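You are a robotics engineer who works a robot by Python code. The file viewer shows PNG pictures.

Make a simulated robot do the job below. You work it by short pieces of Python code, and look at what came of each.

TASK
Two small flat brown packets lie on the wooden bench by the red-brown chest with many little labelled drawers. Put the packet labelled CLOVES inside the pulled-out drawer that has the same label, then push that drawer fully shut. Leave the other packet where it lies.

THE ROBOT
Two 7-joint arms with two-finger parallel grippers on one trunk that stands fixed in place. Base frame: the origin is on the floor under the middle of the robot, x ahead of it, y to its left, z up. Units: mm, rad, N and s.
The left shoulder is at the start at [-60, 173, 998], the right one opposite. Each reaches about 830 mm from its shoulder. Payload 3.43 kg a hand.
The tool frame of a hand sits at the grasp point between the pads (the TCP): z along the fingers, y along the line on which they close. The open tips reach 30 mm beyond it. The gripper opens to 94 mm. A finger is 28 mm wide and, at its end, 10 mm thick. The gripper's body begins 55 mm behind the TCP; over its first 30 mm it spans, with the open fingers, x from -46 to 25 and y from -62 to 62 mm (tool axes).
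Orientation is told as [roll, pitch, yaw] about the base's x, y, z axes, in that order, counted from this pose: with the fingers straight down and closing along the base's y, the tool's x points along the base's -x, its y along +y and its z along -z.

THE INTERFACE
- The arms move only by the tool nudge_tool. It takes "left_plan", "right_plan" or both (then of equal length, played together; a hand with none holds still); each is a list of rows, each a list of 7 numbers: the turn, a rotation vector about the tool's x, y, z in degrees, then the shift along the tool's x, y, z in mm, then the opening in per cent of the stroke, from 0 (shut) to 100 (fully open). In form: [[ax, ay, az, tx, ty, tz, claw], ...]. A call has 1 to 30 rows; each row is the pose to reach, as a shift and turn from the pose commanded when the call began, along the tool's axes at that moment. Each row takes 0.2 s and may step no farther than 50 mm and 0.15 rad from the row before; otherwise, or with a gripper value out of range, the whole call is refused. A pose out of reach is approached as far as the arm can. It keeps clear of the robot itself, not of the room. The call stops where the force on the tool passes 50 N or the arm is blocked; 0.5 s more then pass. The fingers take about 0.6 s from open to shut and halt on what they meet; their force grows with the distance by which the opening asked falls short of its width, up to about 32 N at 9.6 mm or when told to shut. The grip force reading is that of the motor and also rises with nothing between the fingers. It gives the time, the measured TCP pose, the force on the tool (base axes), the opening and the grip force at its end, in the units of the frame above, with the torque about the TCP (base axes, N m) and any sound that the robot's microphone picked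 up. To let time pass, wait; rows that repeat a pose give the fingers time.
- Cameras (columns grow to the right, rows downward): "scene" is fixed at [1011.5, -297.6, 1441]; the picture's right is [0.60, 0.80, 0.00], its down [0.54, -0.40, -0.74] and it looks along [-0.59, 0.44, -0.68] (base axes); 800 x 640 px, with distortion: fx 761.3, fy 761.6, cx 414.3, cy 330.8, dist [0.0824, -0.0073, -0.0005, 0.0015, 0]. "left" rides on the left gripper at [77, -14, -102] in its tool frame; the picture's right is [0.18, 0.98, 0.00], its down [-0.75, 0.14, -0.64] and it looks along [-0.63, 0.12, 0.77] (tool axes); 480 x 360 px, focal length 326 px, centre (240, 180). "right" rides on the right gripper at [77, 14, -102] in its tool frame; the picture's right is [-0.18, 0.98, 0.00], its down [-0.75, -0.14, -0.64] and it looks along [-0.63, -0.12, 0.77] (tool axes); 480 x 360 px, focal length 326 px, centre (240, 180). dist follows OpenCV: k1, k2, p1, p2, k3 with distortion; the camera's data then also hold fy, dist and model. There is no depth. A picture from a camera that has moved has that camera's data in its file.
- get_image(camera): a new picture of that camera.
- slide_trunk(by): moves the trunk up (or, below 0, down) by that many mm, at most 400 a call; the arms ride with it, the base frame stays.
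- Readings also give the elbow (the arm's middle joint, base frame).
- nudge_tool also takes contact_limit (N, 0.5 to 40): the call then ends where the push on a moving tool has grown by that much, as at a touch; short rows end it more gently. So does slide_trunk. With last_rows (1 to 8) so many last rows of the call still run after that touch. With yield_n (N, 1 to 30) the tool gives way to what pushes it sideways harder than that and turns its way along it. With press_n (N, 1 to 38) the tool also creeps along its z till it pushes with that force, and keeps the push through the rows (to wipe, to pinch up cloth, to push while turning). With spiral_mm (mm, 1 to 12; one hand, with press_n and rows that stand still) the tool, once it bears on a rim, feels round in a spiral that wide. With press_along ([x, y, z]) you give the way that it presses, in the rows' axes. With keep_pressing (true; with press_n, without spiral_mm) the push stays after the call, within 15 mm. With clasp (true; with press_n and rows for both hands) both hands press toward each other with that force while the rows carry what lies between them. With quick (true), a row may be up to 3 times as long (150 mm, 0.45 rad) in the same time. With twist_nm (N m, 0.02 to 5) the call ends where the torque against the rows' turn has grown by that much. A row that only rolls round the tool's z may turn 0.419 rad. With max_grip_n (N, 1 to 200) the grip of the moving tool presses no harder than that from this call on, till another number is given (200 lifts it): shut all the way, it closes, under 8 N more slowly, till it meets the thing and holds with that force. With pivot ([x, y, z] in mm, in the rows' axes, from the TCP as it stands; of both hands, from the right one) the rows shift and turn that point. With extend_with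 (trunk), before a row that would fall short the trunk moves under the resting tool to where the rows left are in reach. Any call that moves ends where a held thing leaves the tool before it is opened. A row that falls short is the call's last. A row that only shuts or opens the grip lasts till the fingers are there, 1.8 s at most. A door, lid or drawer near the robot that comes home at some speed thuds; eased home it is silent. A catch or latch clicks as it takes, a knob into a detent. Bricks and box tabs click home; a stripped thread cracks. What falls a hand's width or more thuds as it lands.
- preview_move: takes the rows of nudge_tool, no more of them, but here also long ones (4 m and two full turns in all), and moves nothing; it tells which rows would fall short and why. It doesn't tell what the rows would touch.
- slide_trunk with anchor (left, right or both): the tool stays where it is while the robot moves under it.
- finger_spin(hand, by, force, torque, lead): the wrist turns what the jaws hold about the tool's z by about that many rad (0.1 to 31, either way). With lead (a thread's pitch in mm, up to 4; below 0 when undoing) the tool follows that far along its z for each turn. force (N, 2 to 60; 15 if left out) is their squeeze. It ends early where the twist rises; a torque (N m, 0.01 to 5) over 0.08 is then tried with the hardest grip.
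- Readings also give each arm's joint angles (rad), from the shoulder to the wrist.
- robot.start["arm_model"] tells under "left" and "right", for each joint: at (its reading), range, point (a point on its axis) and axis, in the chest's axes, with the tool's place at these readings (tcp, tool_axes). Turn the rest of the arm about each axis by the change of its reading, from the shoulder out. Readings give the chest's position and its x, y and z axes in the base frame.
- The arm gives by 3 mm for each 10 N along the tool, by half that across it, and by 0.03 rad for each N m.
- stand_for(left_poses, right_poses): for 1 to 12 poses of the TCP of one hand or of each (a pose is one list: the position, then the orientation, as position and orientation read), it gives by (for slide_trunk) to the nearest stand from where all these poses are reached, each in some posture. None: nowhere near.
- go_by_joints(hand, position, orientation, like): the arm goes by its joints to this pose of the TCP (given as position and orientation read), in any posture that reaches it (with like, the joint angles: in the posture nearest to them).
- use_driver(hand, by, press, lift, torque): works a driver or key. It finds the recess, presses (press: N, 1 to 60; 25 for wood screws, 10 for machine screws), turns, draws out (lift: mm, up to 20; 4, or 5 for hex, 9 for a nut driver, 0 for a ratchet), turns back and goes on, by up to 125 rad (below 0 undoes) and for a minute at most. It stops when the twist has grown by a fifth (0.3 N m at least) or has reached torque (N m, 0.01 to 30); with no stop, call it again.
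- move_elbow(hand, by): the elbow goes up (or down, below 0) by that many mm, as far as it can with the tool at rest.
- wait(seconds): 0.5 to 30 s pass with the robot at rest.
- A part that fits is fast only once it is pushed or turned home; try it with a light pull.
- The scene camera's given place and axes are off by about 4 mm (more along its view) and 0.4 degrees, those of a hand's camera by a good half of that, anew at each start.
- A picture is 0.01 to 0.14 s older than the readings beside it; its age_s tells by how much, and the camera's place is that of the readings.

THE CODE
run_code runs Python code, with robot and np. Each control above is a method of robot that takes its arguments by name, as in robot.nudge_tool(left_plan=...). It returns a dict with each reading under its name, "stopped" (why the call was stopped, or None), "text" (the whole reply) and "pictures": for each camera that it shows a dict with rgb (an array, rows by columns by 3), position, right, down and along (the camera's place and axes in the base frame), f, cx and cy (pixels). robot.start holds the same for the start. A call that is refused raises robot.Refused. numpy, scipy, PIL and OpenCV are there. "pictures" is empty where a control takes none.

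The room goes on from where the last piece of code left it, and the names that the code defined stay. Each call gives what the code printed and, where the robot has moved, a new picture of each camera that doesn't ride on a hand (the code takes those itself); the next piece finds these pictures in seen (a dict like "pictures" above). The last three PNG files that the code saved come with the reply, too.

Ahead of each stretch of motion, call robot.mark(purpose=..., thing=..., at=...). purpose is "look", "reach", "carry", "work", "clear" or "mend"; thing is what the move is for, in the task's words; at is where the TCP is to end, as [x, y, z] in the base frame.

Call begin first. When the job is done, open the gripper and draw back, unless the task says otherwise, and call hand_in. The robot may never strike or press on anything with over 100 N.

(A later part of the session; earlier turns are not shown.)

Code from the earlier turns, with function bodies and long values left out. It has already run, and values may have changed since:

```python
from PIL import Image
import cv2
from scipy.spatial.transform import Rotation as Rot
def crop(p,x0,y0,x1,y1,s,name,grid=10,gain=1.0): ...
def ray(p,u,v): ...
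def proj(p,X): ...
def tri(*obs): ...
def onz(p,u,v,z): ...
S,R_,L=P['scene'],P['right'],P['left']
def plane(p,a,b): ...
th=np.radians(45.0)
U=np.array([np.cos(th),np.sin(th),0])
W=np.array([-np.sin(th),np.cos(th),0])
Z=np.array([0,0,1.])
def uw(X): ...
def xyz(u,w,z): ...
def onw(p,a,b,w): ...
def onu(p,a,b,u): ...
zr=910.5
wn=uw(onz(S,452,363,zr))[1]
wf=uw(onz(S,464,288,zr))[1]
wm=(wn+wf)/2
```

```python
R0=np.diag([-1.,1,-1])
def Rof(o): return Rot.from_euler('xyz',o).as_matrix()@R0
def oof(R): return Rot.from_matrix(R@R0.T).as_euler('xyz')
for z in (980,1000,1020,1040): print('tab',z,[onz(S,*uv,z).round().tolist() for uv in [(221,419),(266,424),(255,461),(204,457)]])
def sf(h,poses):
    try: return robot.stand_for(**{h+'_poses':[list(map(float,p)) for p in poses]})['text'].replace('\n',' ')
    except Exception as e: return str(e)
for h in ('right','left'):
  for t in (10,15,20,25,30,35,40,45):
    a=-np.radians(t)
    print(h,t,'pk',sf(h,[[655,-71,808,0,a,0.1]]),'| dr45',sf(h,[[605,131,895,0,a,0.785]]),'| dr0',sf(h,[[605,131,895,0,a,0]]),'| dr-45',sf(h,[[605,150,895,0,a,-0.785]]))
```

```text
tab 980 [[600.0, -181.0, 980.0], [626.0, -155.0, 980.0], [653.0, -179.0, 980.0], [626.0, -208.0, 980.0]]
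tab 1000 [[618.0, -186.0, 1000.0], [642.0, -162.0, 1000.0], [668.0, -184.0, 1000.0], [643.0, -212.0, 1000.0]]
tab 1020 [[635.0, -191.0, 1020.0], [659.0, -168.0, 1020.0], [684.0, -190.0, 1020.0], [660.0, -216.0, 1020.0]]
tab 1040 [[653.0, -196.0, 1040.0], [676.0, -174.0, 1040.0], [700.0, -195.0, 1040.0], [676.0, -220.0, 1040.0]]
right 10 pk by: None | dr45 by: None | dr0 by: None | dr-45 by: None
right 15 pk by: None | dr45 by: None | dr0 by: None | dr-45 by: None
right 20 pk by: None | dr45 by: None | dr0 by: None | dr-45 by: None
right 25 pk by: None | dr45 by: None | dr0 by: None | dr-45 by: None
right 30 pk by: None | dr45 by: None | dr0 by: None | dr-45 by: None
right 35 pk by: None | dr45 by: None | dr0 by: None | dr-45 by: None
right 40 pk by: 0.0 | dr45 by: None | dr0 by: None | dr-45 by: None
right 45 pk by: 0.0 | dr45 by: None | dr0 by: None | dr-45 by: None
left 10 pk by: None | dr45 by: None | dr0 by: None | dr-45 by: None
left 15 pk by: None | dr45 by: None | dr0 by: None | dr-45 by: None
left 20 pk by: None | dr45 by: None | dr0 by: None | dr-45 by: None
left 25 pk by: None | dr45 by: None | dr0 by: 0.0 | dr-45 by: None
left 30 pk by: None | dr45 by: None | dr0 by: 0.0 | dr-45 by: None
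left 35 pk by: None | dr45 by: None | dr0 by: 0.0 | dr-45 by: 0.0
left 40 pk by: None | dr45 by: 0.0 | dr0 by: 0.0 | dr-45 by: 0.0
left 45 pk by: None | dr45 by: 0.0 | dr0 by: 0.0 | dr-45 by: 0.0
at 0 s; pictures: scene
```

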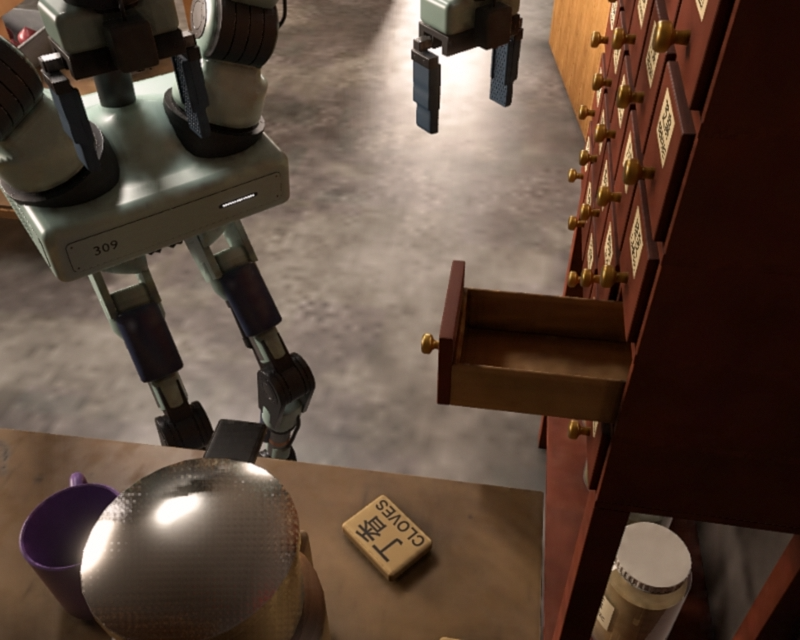

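```python
AM=robot.start['arm_model']
st=robot.start
def fk(h,q,rd=None,allpts=False):
    rd=rd or st
    m=AM[h];Rm=np.eye(3);t=np.zeros(3);pts=[]
    for i in range(7):
        a=np.array(m['axis'][i]);a/=np.linalg.norm(a);p=np.array(m['point'][i])
        pts.append(Rm@p+t)
        Ri=Rot.from_rotvec(a*(q[i]-m['at'][i])).as_matrix()
        t=t+Rm@(p-Ri@p);Rm=Rm@Ri
    C=np.array(rd['chest axes']).T;c=np.array(rd['chest position'])
    X=C@(Rm@np.array(m['tcp'])+t)+c;Rt=C@Rm@np.array(m['tool_axes']).T
    if allpts:return X,Rt,[C@p+c for p in pts]
    return X,Rt
for h in ('left','right'):
    X,Rt,pts=fk(h,st[h+'_joint angles'],allpts=True);print(X.round(1),oof(Rt).round(3),[p.round().tolist() for p in pts])
q=list(st['right_joint angles'])
for q4 in (0.035,0.1,0.2,0.3,0.4,0.5,0.6,0.7,0.8):
    q[3]=q4;X,Rt,pts=fk('right',q,allpts=True);print(q4,np.linalg.norm(pts[5]-pts[1]).round(1))
# envelope of stand_for
for z in (500,650,800,1000,1100):
    lo,hi=400,900;last=None
    while hi-lo>4:
        m=(lo+hi)/2;t=sf('right',[[m,-173,z,0,-np.pi/2,0]])
        if 'None' in t: hi=m
        else: lo=m;last=t
    print(z,lo,last)
def rel(Xc,Rc,X,Rn,claw):
    return list(np.degrees(Rot.from_matrix(Rc.T@Rn).as_rotvec()))+list(Rc.T@(np.array(X)-Xc))+[claw]
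Xc=np.array(st['right_position']);Rc=Rof(st['right_orientation'])
for t in (20,25,30,35,40):
    r=robot.preview_move(right_plan=[rel(Xc,Rc,[650,-72,808],Rof([0,-np.radians(t),0.1]),100)]);print(t,r['text'])
```

```text
[ 408.2  223.  1062.5] [-0.001 -0.002  0.001] [[-82.0, 119.0, 851.0], [-60.0, 173.0, 998.0], [-19.0, 200.0, 1081.0], [110.0, 255.0, 1261.0], [208.0, 253.0, 1286.0], [408.0, 223.0, 1268.0], [408.0, 223.0, 1198.0]]
[ 345.9 -110.4 1103.7] [-0.001  0.001  0.001] [[-82.0, -119.0, 851.0], [-60.0, -173.0, 998.0], [-28.0, -198.0, 1086.0], [76.0, -237.0, 1285.0], [167.0, -204.0, 1315.0], [346.0, -110.0, 1309.0], [346.0, -110.0, 1239.0]]
0.035 621.2
0.1 622.9
0.2 624.1
0.3 623.7
0.4 621.8
0.5 618.4
0.6 613.4
0.7 606.9
0.8 598.8
500 646.09375 by: -200.0
650 704.6875 by: -200.0
800 724.21875 by: -200.0
1000 735.9375 by: 0.0
1100 728.125 by: 0.0
20 right hand would fall short: row 1 (row 1: the arm is stretched; short by 40.0 mm and 0.035 rad; the last pose is in reach with the trunk moved by 50.0 mm; with extend_with the robot looks for a place from which the rows are in reach)
25 right hand would fall short: row 1 (row 1: the arm is stretched; short by 10.0 mm and 0.017 rad; the last pose is in reach with the trunk moved by 50.0 mm; with extend_with the robot looks for a place from which the rows are in reach)
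30 every row is in reach
35 every row is in reach
40 every row is in reach
at 0 s; pictures: scene
```

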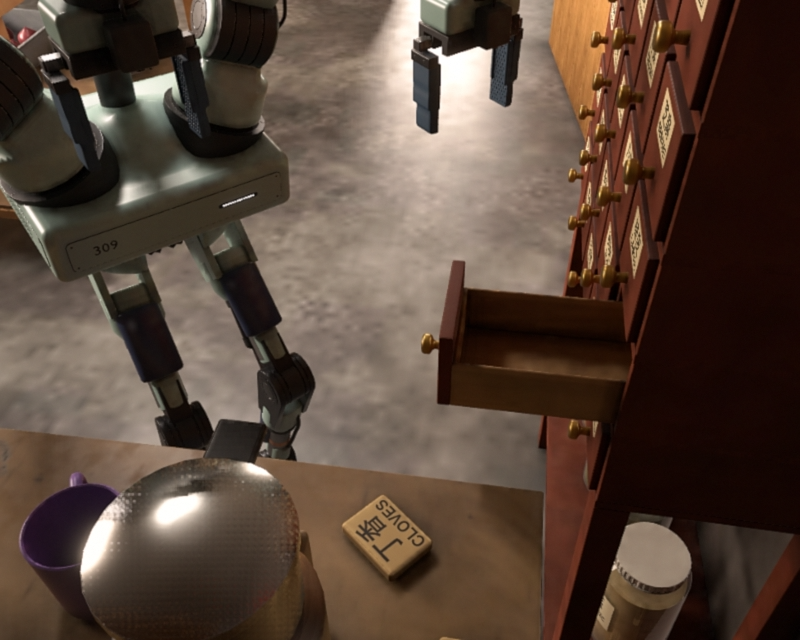

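```python
def pv(h,X,Rn,rd=None):
    rd=rd or st
    Xc=np.array(rd[h+'_position']);Rc=Rof(rd[h+'_orientation'])
    return robot.preview_move(**{h+'_plan':[rel(Xc,Rc,X,Rn,100)]})['text']
import re
def short(t):
    if 'every row' in t: return 'OK'
    m=re.search(r'short by ([\d.]+) mm',t);k=re.search(r'trunk moved by ([-\d.]+)',t)
    return f"short {m.group(1) if m else '?'} trunk {k.group(1) if k else None}"+('' if k else ' | '+t[-150:])
for t in (0,5,10,15):
    X=np.array([650,-72,808]);Rn=Rof([0,-np.radians(t),0.1]);wr=X-205*Rn[:,2]
    print(t,wr.round(),np.linalg.norm(wr-[-60,-173.4,997.6]).round(),short(pv('right',X,Rn)))
for t in (5,10,15,20,25,30,35,40):
    X=xyz(530,-335,890);Rn=Rof([0,-np.radians(t),0.785]);wr=X-205*Rn[:,2]
    print('dr',t,wr.round(),np.linalg.norm(wr-[-60,-173.4,997.6]).round(),short(pv('right',X,Rn)))
```

```text
0 [ 650.  -72. 1013.] 717.0 short 138.0 trunk None | 8.0 mm and 0.035 rad; no clear posture reaches the last pose from here; with extend_with the robot looks for a place from which the rows are in reach)
5 [ 632.  -74. 1012.] 700.0 short 118.0 trunk None | 8.0 mm and 0.035 rad; no clear posture reaches the last pose from here; with extend_with the robot looks for a place from which the rows are in reach)
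10 [ 615.  -76. 1010.] 682.0 short 94.0 trunk None | 4.0 mm and 0.035 rad; no clear posture reaches the last pose from here; with extend_with the robot looks for a place from which the rows are in reach)
15 [ 597.  -77. 1006.] 664.0 short 68.0 trunk None | s with the tool turned by [0.052, -0.524, 0.0] rad about the base axes; with extend_with the robot looks for a place from which the rows are in reach)
dr 5 [ 599.  125. 1094.] 730.0 short 153.0 trunk None | 3.0 mm and 0.279 rad; no clear posture reaches the last pose from here; with extend_with the robot looks for a place from which the rows are in reach)
dr 10 [ 586.  113. 1092.] 713.0 short 138.0 trunk None | 8.0 mm and 0.262 rad; no clear posture reaches the last pose from here; with extend_with the robot looks for a place from which the rows are in reach)
dr 15 [ 574.  100. 1088.] 697.0 short 117.0 trunk None | 7.0 mm and 0.209 rad; no clear posture reaches the last pose from here; with extend_with the robot looks for a place from which the rows are in reach)
dr 20 [ 562.   88. 1083.] 680.0 short 93.0 trunk None | 3.0 mm and 0.175 rad; no clear posture reaches the last pose from here; with extend_with the robot looks for a place from which the rows are in reach)
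dr 25 [ 550.   77. 1076.] 664.0 short 67.0 trunk None | 67.0 mm and 0.14 rad; no clear posture reaches the last pose from here; with extend_with the robot looks for a place from which the rows are in reach)
dr 30 [ 539.   65. 1068.] 649.0 short 42.0 trunk 50.0
dr 35 [ 528.   55. 1058.] 634.0 short 14.0 trunk 50.0
dr 40 [ 518.   45. 1047.] 620.0 OK
at 0 s; pictures: scene
```

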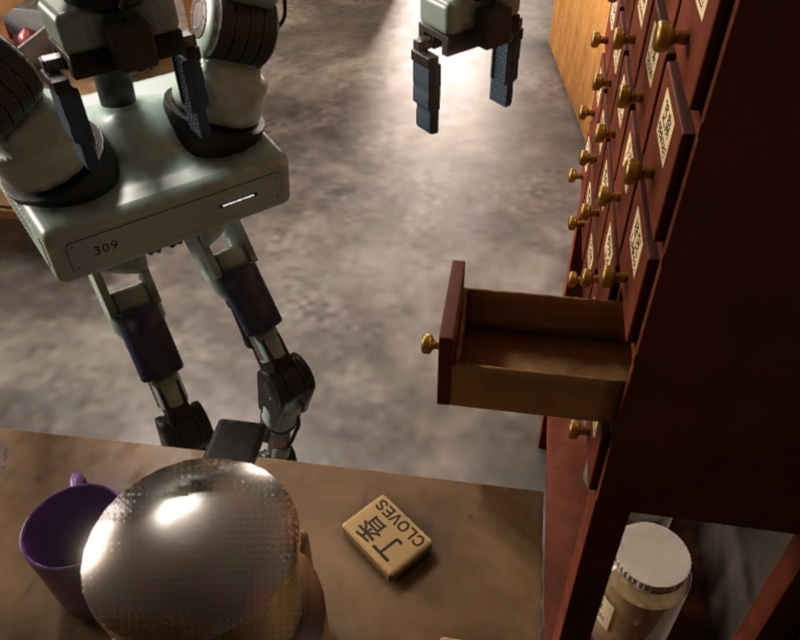

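```python
sh0=np.array([-60.2,-173.4,997.6])
res=[]
for el,az in [(-25,10),(-10,10),(5,10),(20,10),(35,10),(8,24)]:
    d=np.array([np.cos(np.radians(el))*np.cos(np.radians(az)),np.cos(np.radians(el))*np.sin(np.radians(az)),np.sin(np.radians(el))])
    Rn=Rof([0,-np.radians(45),np.radians(az)])
    out=[]
    for mode in (0,1):
        lo,hi=590,720;last=''
        while hi-lo>1.5:
            m=(lo+hi)/2;t=short(pv('right',sh0+d*m+205*Rn[:,2],Rn))
            ok=(t=='OK') or (mode==1 and 'None' not in t)
            if ok: lo=m;last=t
            else: hi=m
        out.append((round(lo,1),last))
    print(el,az,out);res.append((d,out))
```

```text
-25 10 [(627.6, 'OK'), (686.5, 'short 83.0 trunk -250.0')]
-10 10 [(629.6, 'OK'), (643.8, 'short 27.0 trunk 50.0')]
5 10 [(626.6, 'OK'), (660.1, 'short 63.0 trunk 50.0')]
20 10 [(629.6, 'OK'), (672.3, 'short 91.0 trunk 50.0')]
35 10 [(630.6, 'OK'), (682.4, 'short 111.0 trunk 50.0')]
8 24 [(626.6, 'OK'), (660.1, 'short 65.0 trunk 50.0')]
at 0 s; pictures: scene
```

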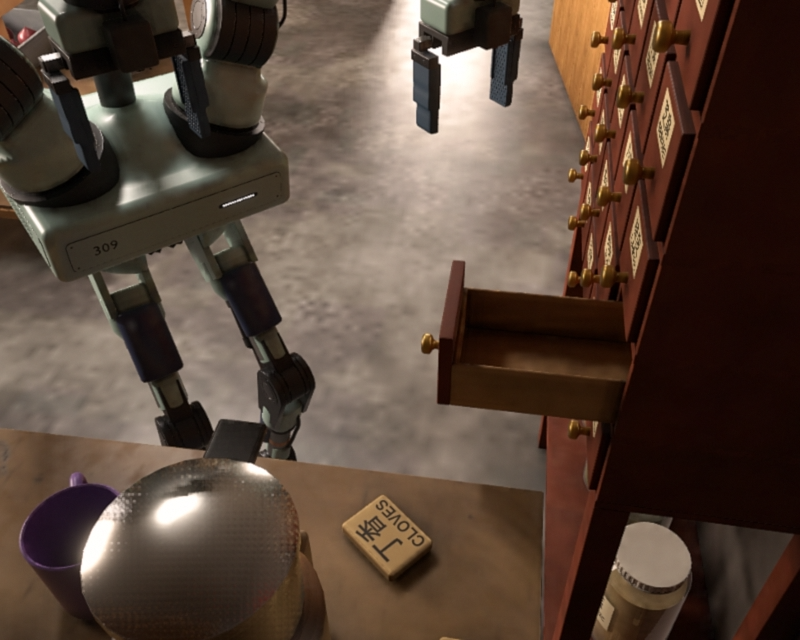

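```python
def boxedges(lo,hi):
    import itertools
    c=[np.array(v,float) for v in itertools.product(*zip(lo,hi))]
    return [(a,b) for i,a in enumerate(c) for b in c[i+1:] if np.sum(a!=b)==1]
def overlay(p,segs,x0,y0,x1,y1,s,name,gain=1.4):
    a=p['rgb'][y0:y1,x0:x1].astype(float);a=(255*(a/255)**(1/gain)).astype(np.uint8)
    a=cv2.resize(a,None,fx=s,fy=s,interpolation=cv2.INTER_CUBIC).copy()
    for A,B,col in segs:
        if (A-p['position'])@p['along']<5 or (B-p['position'])@p['along']<5: continue
        pa=(proj(p,A)-[x0,y0]+.5)*s;pb=(proj(p,B)-[x0,y0]+.5)*s
        cv2.line(a,tuple(int(v) for v in pa),tuple(int(v) for v in pb),col,1,cv2.LINE_AA)
    Image.fromarray(a).save(name)
def handsegs(X,Rt,gap=94):
    g=gap/2;out=[]
    for lo,hi,col in [((-14,g,-45),(14,g+10,30),(0,255,0)),((-14,-g-10,-45),(14,-g,30),(0,255,0)),((-46,-62,-85),(25,62,-55),(255,255,0))]:
        out+=[(X+Rt@a,X+Rt@b,col) for a,b in boxedges(lo,hi)]
    return out
segs=handsegs(np.array(st['left_position']),Rof(st['left_orientation']))+handsegs(np.array(st['right_position']),Rof(st['right_orientation']))
overlay(S,segs,390,0,550,150,6,'a.png',1.8);overlay(S,segs,10,0,240,190,5,'b.png',1.8)
print('front far bottom corner',uw(onu(R_,453,118,452.5)))
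```

```text
front far bottom corner [ 452.5 -274.4  849.2]
at 0 s; pictures: a.png, b.png
```

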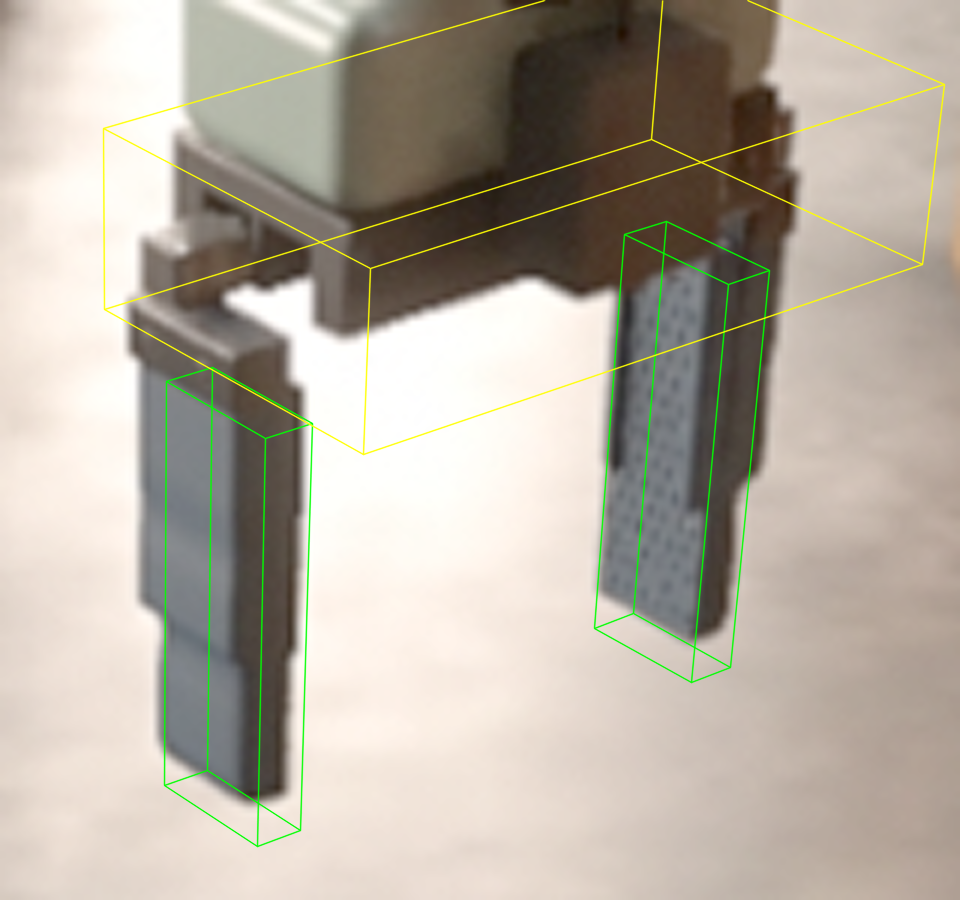

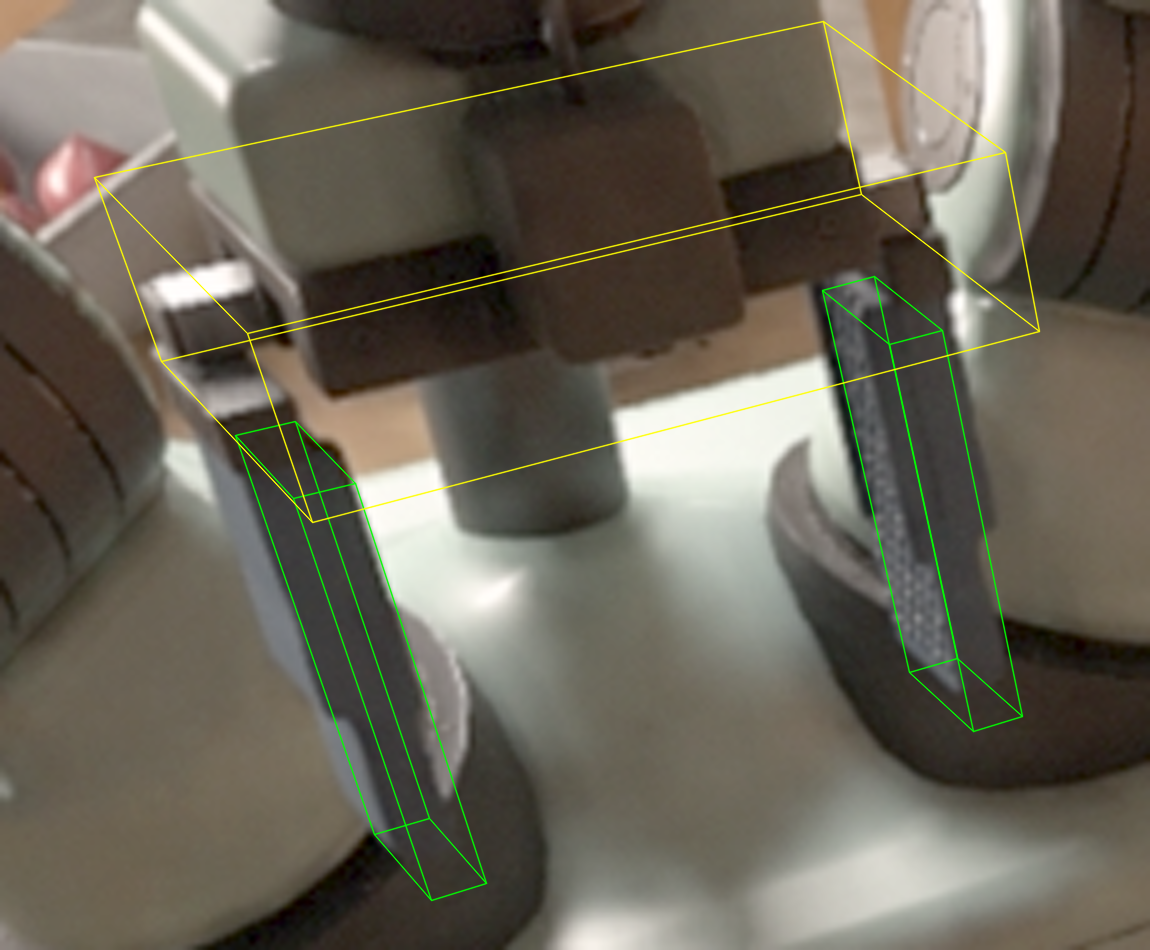

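```python
overlay(L,handsegs(np.array(st['left_position']),Rof(st['left_orientation']))[:24],0,40,480,280,3,'a.png',1.2)
overlay(R_,handsegs(np.array(st['right_position']),Rof(st['right_orientation']))[:24],0,40,480,280,3,'b.png',1.2)
crop(S,400,70,530,140,10,'c.png',10,1.6)
```

```text
at 0 s; pictures: a.png, b.png, c.png
```

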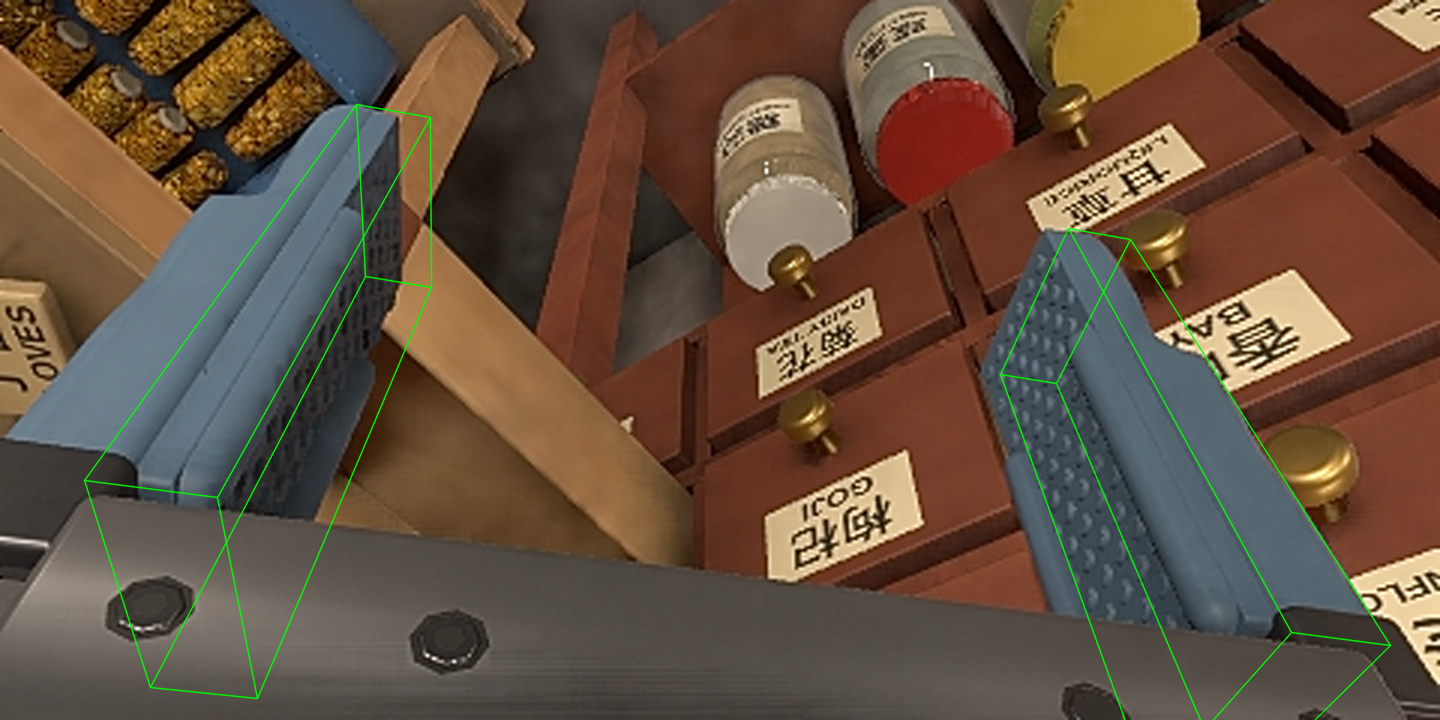

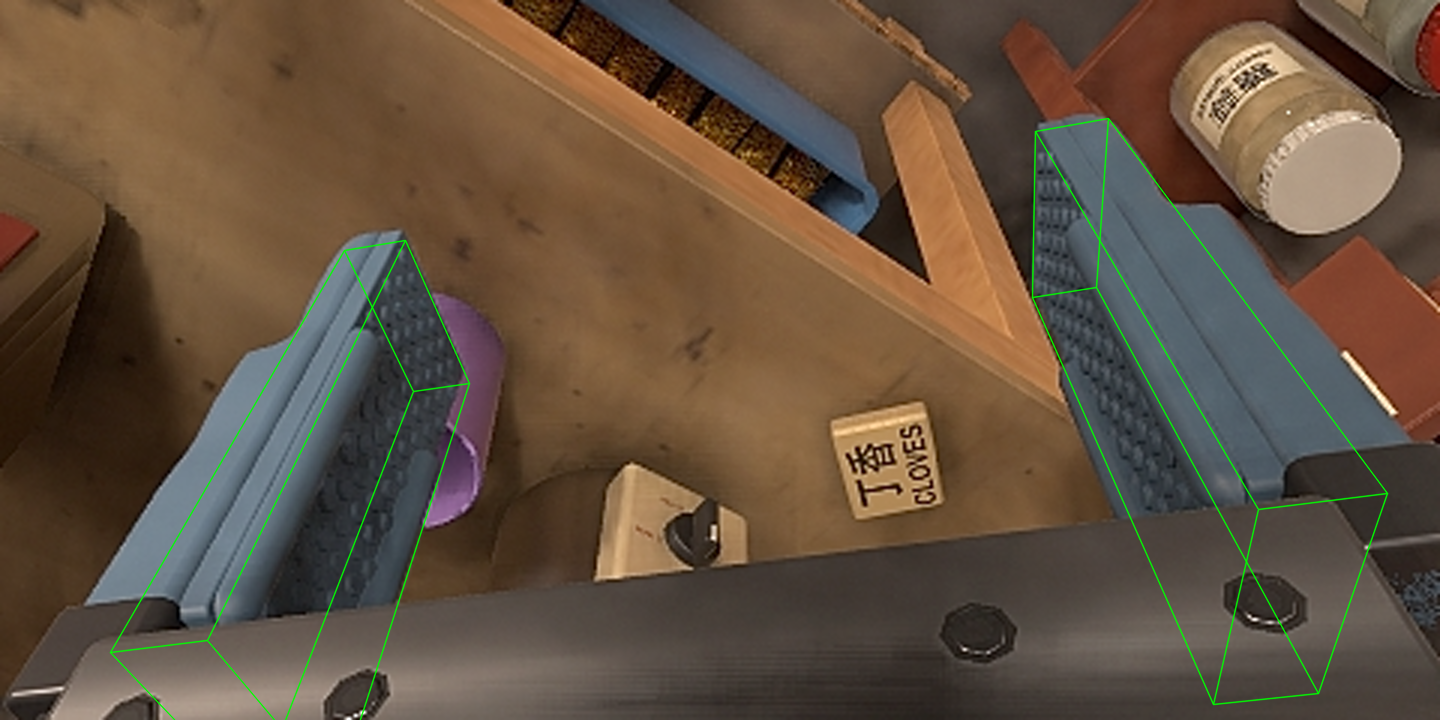

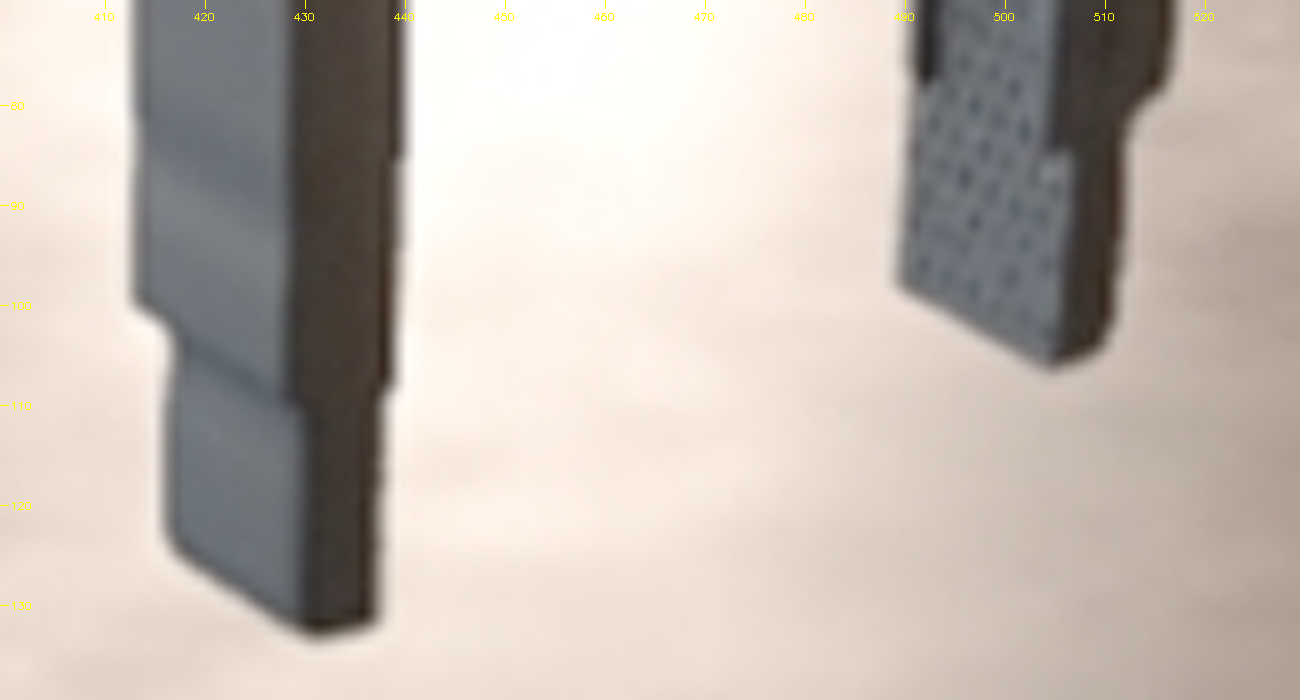

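```python
robot.mark(purpose='reach',thing='packet labelled CLOVES',at=[648,-72,812])
r1=robot.slide_trunk(by=60)
print(r1['text'])
def pics(names=('scene','left','right')):
    return {c:robot.get_image(camera=c)['pictures'][c] for c in names}
P1=pics()
def save2(p,name,s=2):
    im=Image.fromarray(p['rgb']);im.resize((im.width*s,im.height*s),Image.LANCZOS).save(name)
save2(P1['left'],'a.png');save2(P1['right'],'b.png')
```

```text
time: 1.5
left_position: [405.9, 223.2, 1121.6]
left_orientation: [-0.002, 0.002, 0.0]
left_force: [-0.6, 0.3, 0.6]
left_moment: [-0.04, -0.03, -0.01]
left_finger_gap: 94.1
left_gripper_force: 0.0
left_joint angles: [-0.168, 0.248, -0.047, 1.48, -0.347, 1.4, 0.169]
left_elbow: [114.2, 262.6, 1345.4]
right_position: [343.4, -110.0, 1163.3]
right_orientation: [0.001, -0.001, 0.001]
right_force: [-0.4, 0.5, 0.4]
right_moment: [0.02, -0.01, 0.0]
right_finger_gap: 94.2
right_gripper_force: 0.1
right_joint angles: [-0.387, 0.161, 0.093, 1.609, -0.358, 1.485, 0.517]
right_elbow: [81.1, -247.4, 1359.4]
trunk travel left (down, up): [-335.0, 0.0]
chest position: [-51.9, -0.6, 1063.8]
chest axes: [[0.9978, 0.0, -0.0661], [0.0, 1.0, 0.0], [0.0661, 0.0, 0.9978]]
at 1 s; pictures: scene, a.png, b.png
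```

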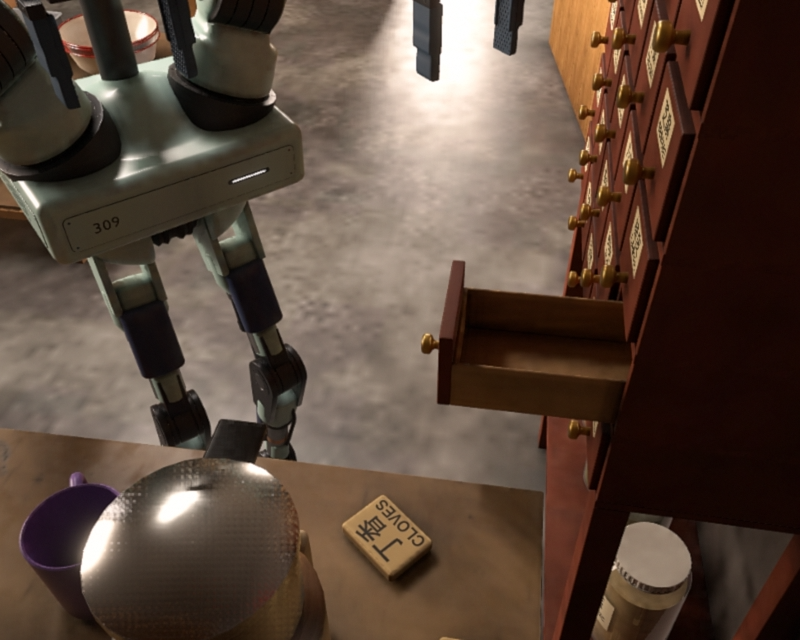

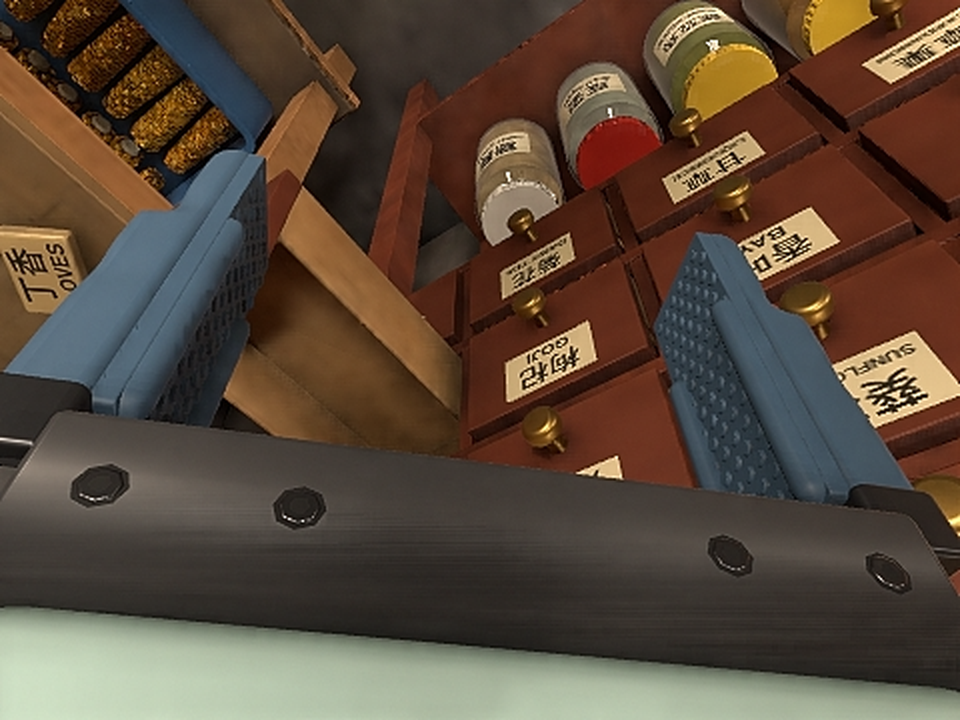

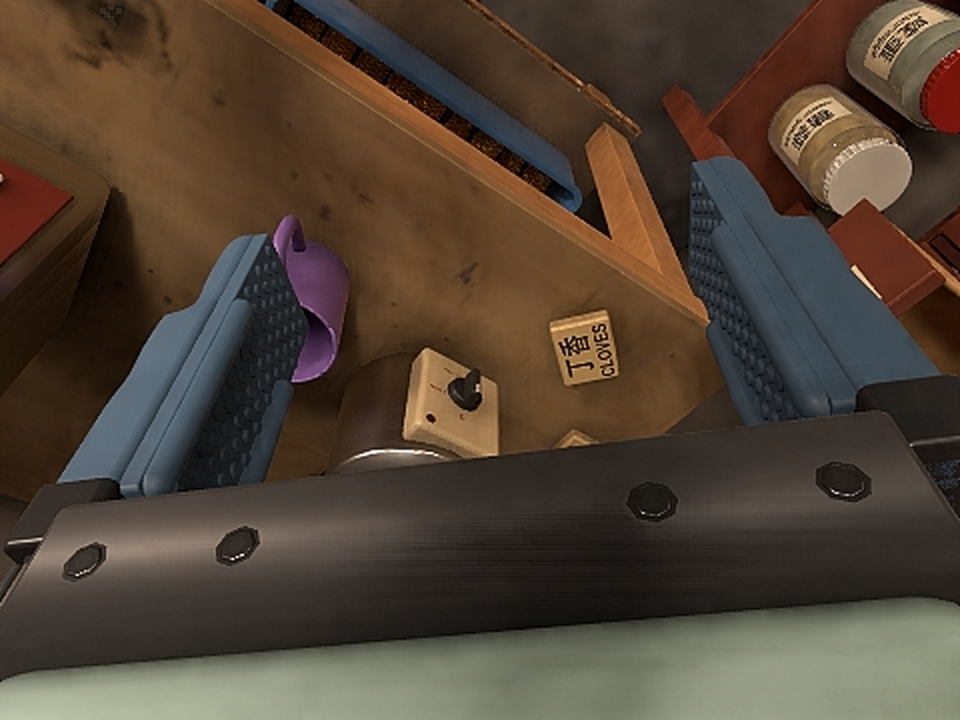

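```python
S1,L1,R1=P1['scene'],P1['left'],P1['right']
crop(L1,0,105,60,165,14,'a.png',10,1.2)
crop(R1,265,145,325,205,14,'b.png',10,1.2)
crop(S,10,70,230,150,6,'c.png',10,2.0)
```

```text
at 1 s; pictures: a.png, b.png, c.png
```

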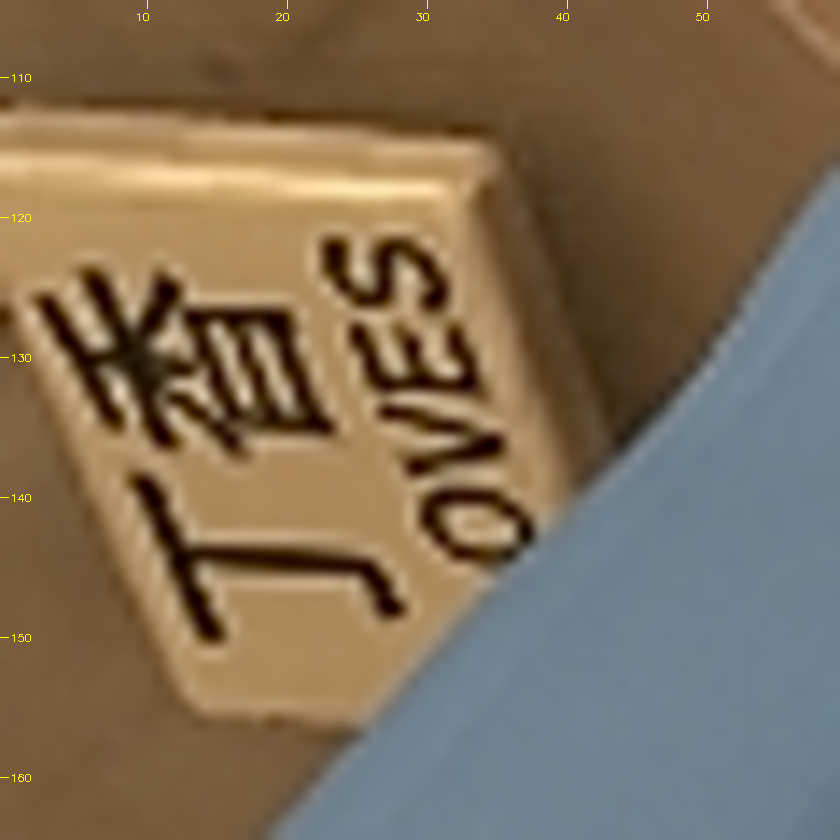

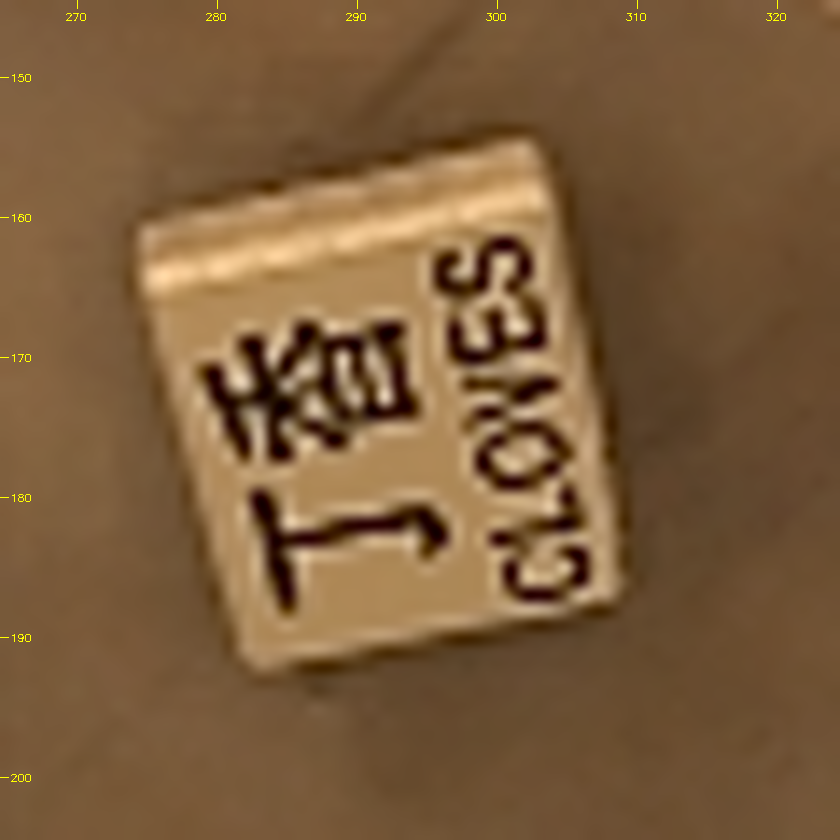

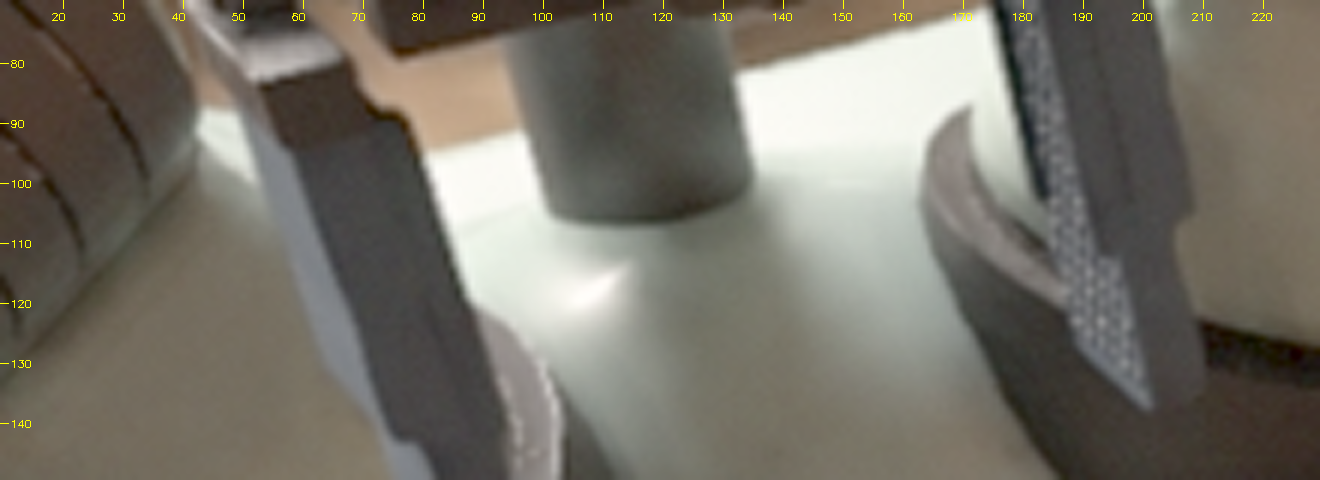

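```python
crop(L1,100,70,300,240,6,'a.png',10,1.4)
crop(R1,400,90,480,170,12,'b.png',10,1.4)
crop(S1,400,20,530,90,10,'c.png',10,1.6)
```

```text
at 1 s; pictures: a.png, b.png, c.png
```

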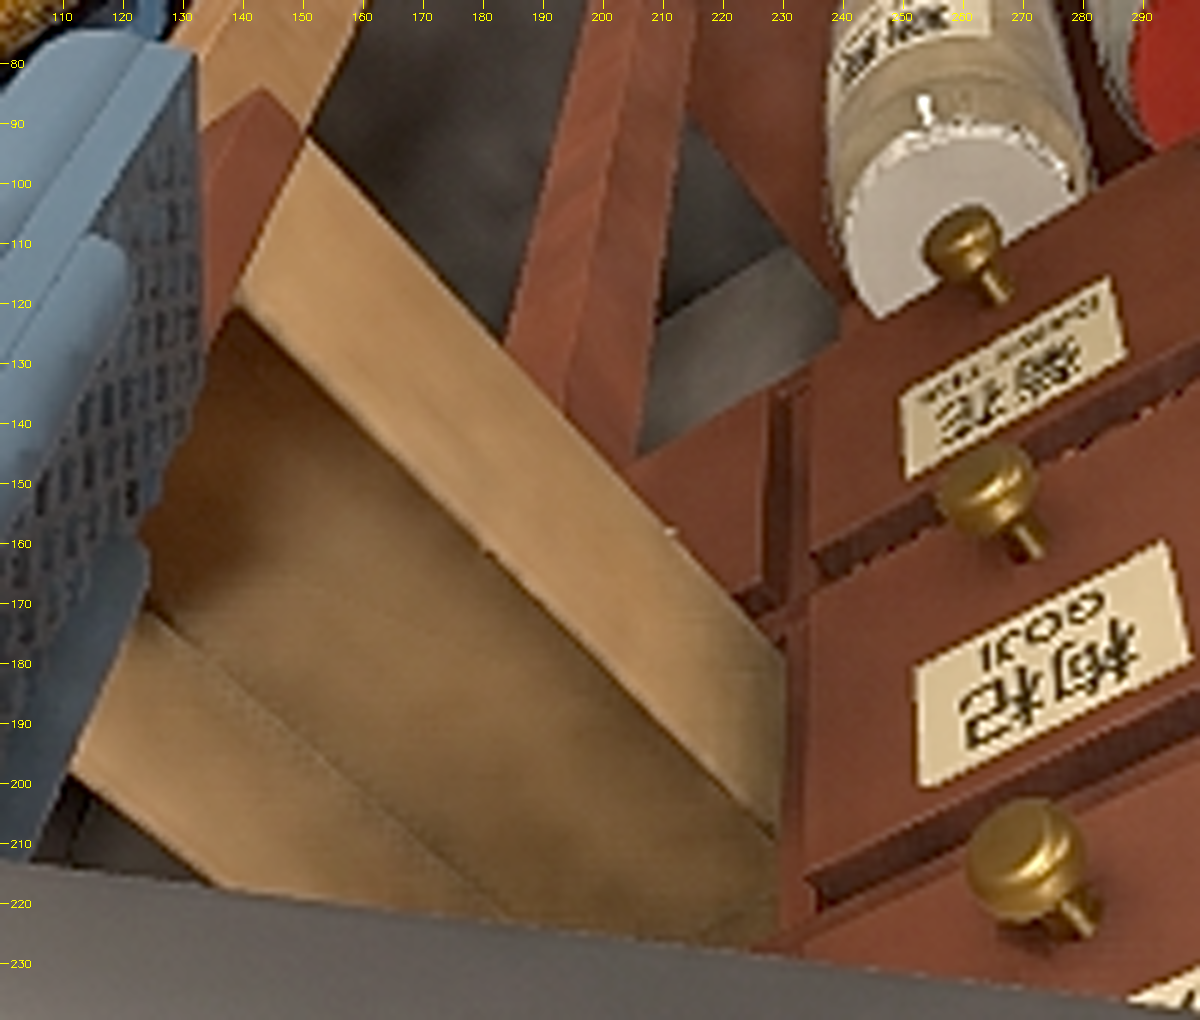

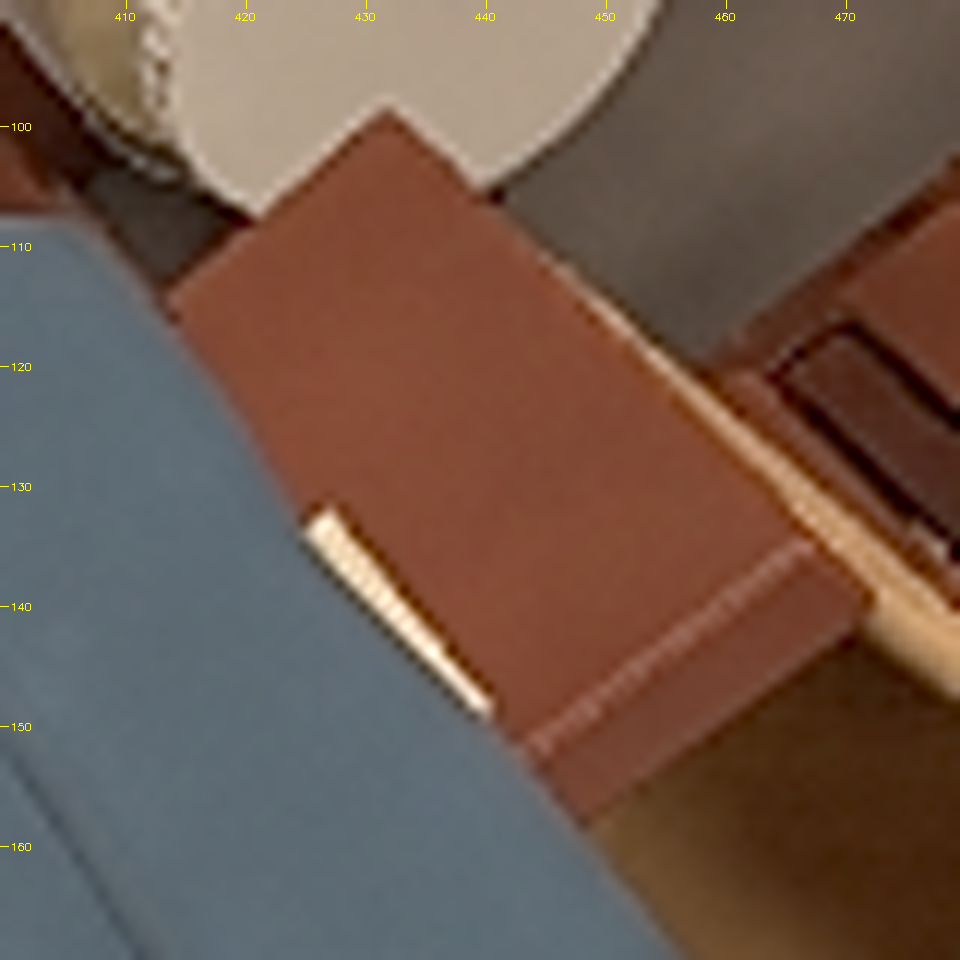

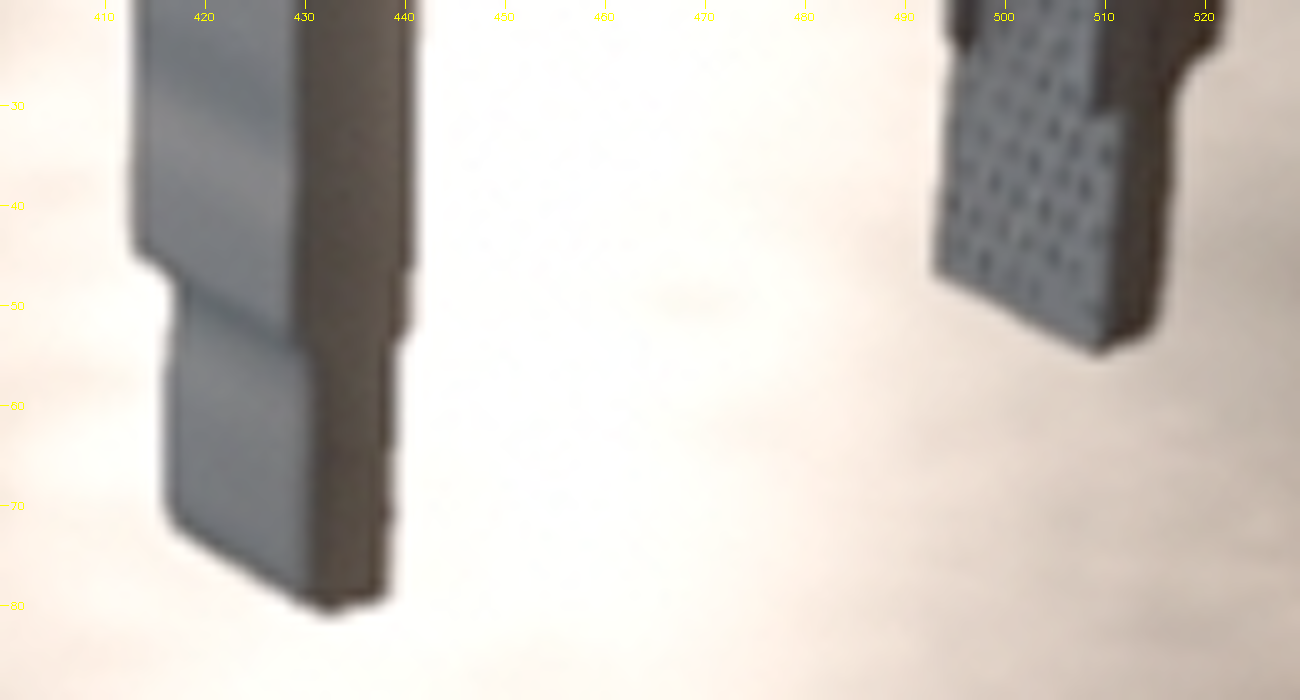

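```python
from scipy.optimize import least_squares
def adj(p,v):
    B=np.array([p['right'],p['down'],p['along']]).T
    B2=B@Rot.from_rotvec(np.radians(v[3:6])).as_matrix()
    q=dict(p);q['position']=p['position']+B@v[:3];q['right'],q['down'],q['along']=B2.T;return q
def T(rd,h,x):return np.array(rd[h+'_position'])+Rof(rd[h+'_orientation'])@np.array(x,float)
fixed=[ # cam id, picture, point, pixel
 (0,S,T(st,'left',(14,47,30)),(489.2,98)),(0,S,T(st,'left',(-14,47,30)),(505,106.7)),(0,S,T(st,'left',(-14,-47,30)),(437.3,132.5)),
 (0,S1,T(r1,'left',(14,47,30)),(492.8,47)),(0,S1,T(r1,'left',(-14,47,30)),(509.7,55.3)),(0,S1,T(r1,'left',(-14,-47,30)),(438.5,79.5)),
 (0,S,T(st,'right',(14,47,30)),(189.5,127.3)),(0,S,T(st,'right',(-14,47,30)),(201.5,138.3)),
 (1,L,T(st,'left',(14,-47,30)),(132.2,77.5)),(1,L,T(st,'left',(14,47,30)),(348.5,116.5)),(1,L,T(st,'left',(-14,47,30)),(326.8,163.5)),(1,L,T(st,'left',(-14,-47,30)),(133.5,132)),
 (2,R_,T(st,'right',(14,-47,30)),(133.8,116.5)),(2,R_,T(st,'right',(-14,-47,30)),(155.5,164.5)),(2,R_,T(st,'right',(14,47,30)),(345.5,81)),(2,R_,T(st,'right',(-14,47,30)),(343.2,136.2))]
free={
 'Tj':[(0,S,(380,551.5)),(2,R_,(287,202.7)),(1,L1,(12.2,144.2)),(2,R1,(284.2,183))],
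 'Te1':[(0,S,(387.5,560.5)),(2,R_,(288,208)),(1,L1,(14.7,150.2)),(2,R1,(285.2,188))],
 'Te2':[(0,S,(372.5,545)),(2,R_,(285.7,199.7)),(1,L1,(9.5,138.5)),(2,R1,(283.1,179.5))],
 'O':[(0,S,(402.5,525.5)),(2,R_,(306,197)),(1,L1,(33.6,142)),(2,R1,(302,177.2))],
 'ffb':[(2,R_,(453,118)),(2,R1,(432,98.3)),(1,L1,(143.2,84.2))],
 'fft':[(0,S,(452.5,260)),(2,R1,(467,134.5))],
 'ffti':[(0,S,(464.5,260.5)),(2,R1,(472.7,139))],
 'rimf':[(0,S,(464,287.5)),(1,L,(127,147.5)),(1,L1,(138.3,118.8))],
}
def BA(fixed,free):
    names=list(free)
    X0=[tri(*[(p,*uv) for c,p,uv in free[n]])[0] for n in names]
    def f(x):
        cams=x[:18].reshape(3,6);Xs=x[18:].reshape(-1,3);r=[]
        r+=list(cams[0]/[3,3,5,.3,.3,.3])+list(cams[1]/[2,2,2.5,.2,.2,.2])+list(cams[2]/[2,2,2.5,.2,.2,.2])
        for c,p,X,uv in fixed: r+=list((proj(adj(p,cams[c]),X)-uv)/(1.0 if c==0 else 1.5))
        for n,X in zip(names,Xs):
            for c,p,uv in free[n]: r+=list((proj(adj(p,cams[c]),X)-uv)/0.6)
        return np.array(r)
    s=least_squares(f,np.r_[np.zeros(18),np.ravel(X0)])
    return s.x[:18].reshape(3,6),dict(zip(names,s.x[18:].reshape(-1,3))),s
cams,XX,s=BA(fixed,free)
print(cams.round(2));print(s.fun.round(1))
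for n,X in XX.items():print(n,X.round(1),uw(X))
Sa=adj(S,cams[0]);
zt=np.mean([XX[k][2] for k in ('Tj','Te1','Te2','O')])
C=np.array([onz(Sa,*uv,zt-1) for uv in [(382.3,493.5),(432,540),(389.5,575.5),(340.7,525)]]);print(C.round(1),C.mean(0),np.linalg.norm(C-np.roll(C,1,0),axis=1))
print(np.degrees(np.arctan2(*((C[1]-C[0])+(C[2]-C[3]))[[1,0]])))
```

```text
[[ 1.53  0.16  4.68 -0.32  0.02 -0.33]
 [ 3.23 -0.19  1.61 -0.14  0.13 -0.07]
 [-0.44  1.68 -0.38  0.19  0.21 -0.12]]
[ 0.5  0.1  0.9 -1.1  0.1 -1.1  1.6 -0.1  0.6 -0.7  0.6 -0.3 -0.2  0.8
 -0.2  1.   1.  -0.6 -0.3  0.6  0.   1.1  2.  -0.4 -1.7 -0.3 -1.6  0.2
  0.6 -0.9 -0.5 -0.7  0.3  0.2  0.7 -0.5  0.3 -1.2 -0.1  0.3  0.6  1.4
  0.7  0.3  0.2  0.3 -0.9  0.1 -0.2  0.2 -0.3  0.  -0.2  1.2  0.5 -0.7
  0.4 -0.2  0.1 -0.  -0.4  0.5 -0.  -0.1  0.2 -0.5  0.1 -0.1 -0.5  0.1
  0.2  0.2 -0.1 -0.3  0.1 -0.1 -0.4  0.2  0.   0.4 -0.1 -0.8 -1.  -0.4
  1.1 -1.  -0.5  1.2  0.  -0.  -0.  -0.  -0.7  0.8  0.9  0.4  1.6 -0.2
 -1.5 -1.   0.5  0.1]
Tj [678.9 -86.3 792.1] [ 419.  -541.1  792.1]
Te1 [691.  -85.8 792.3] [ 427.9 -549.3  792.3]
Te2 [669.3 -88.1 792.4] [ 411.  -535.5  792.4]
O [669.2 -52.7 792.7] [ 435.9 -510.5  792.7]
ffb [514.1 127.7 847.9] [ 453.8 -273.2  847.9]
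fft [515.  125.7 940.8] [ 453.1 -275.3  940.8]
ffti [523.4 134.7 940.5] [ 465.4 -274.9  940.5]
rimf [526.3 135.9 905.5] [ 468.2 -276.   905.5]
[[ 626.5  -47.1  791.4]
 [ 698.2  -38.9  791.4]
 [ 704.1  -92.9  791.4]
 [ 632.4 -100.5  791.4]] [665.30529874 -69.85353924 791.38083412] [53.69165064 72.21235072 54.28616909 72.15962625]
6.312303351878044
at 1 s; pictures: none, as the robot has not moved
```

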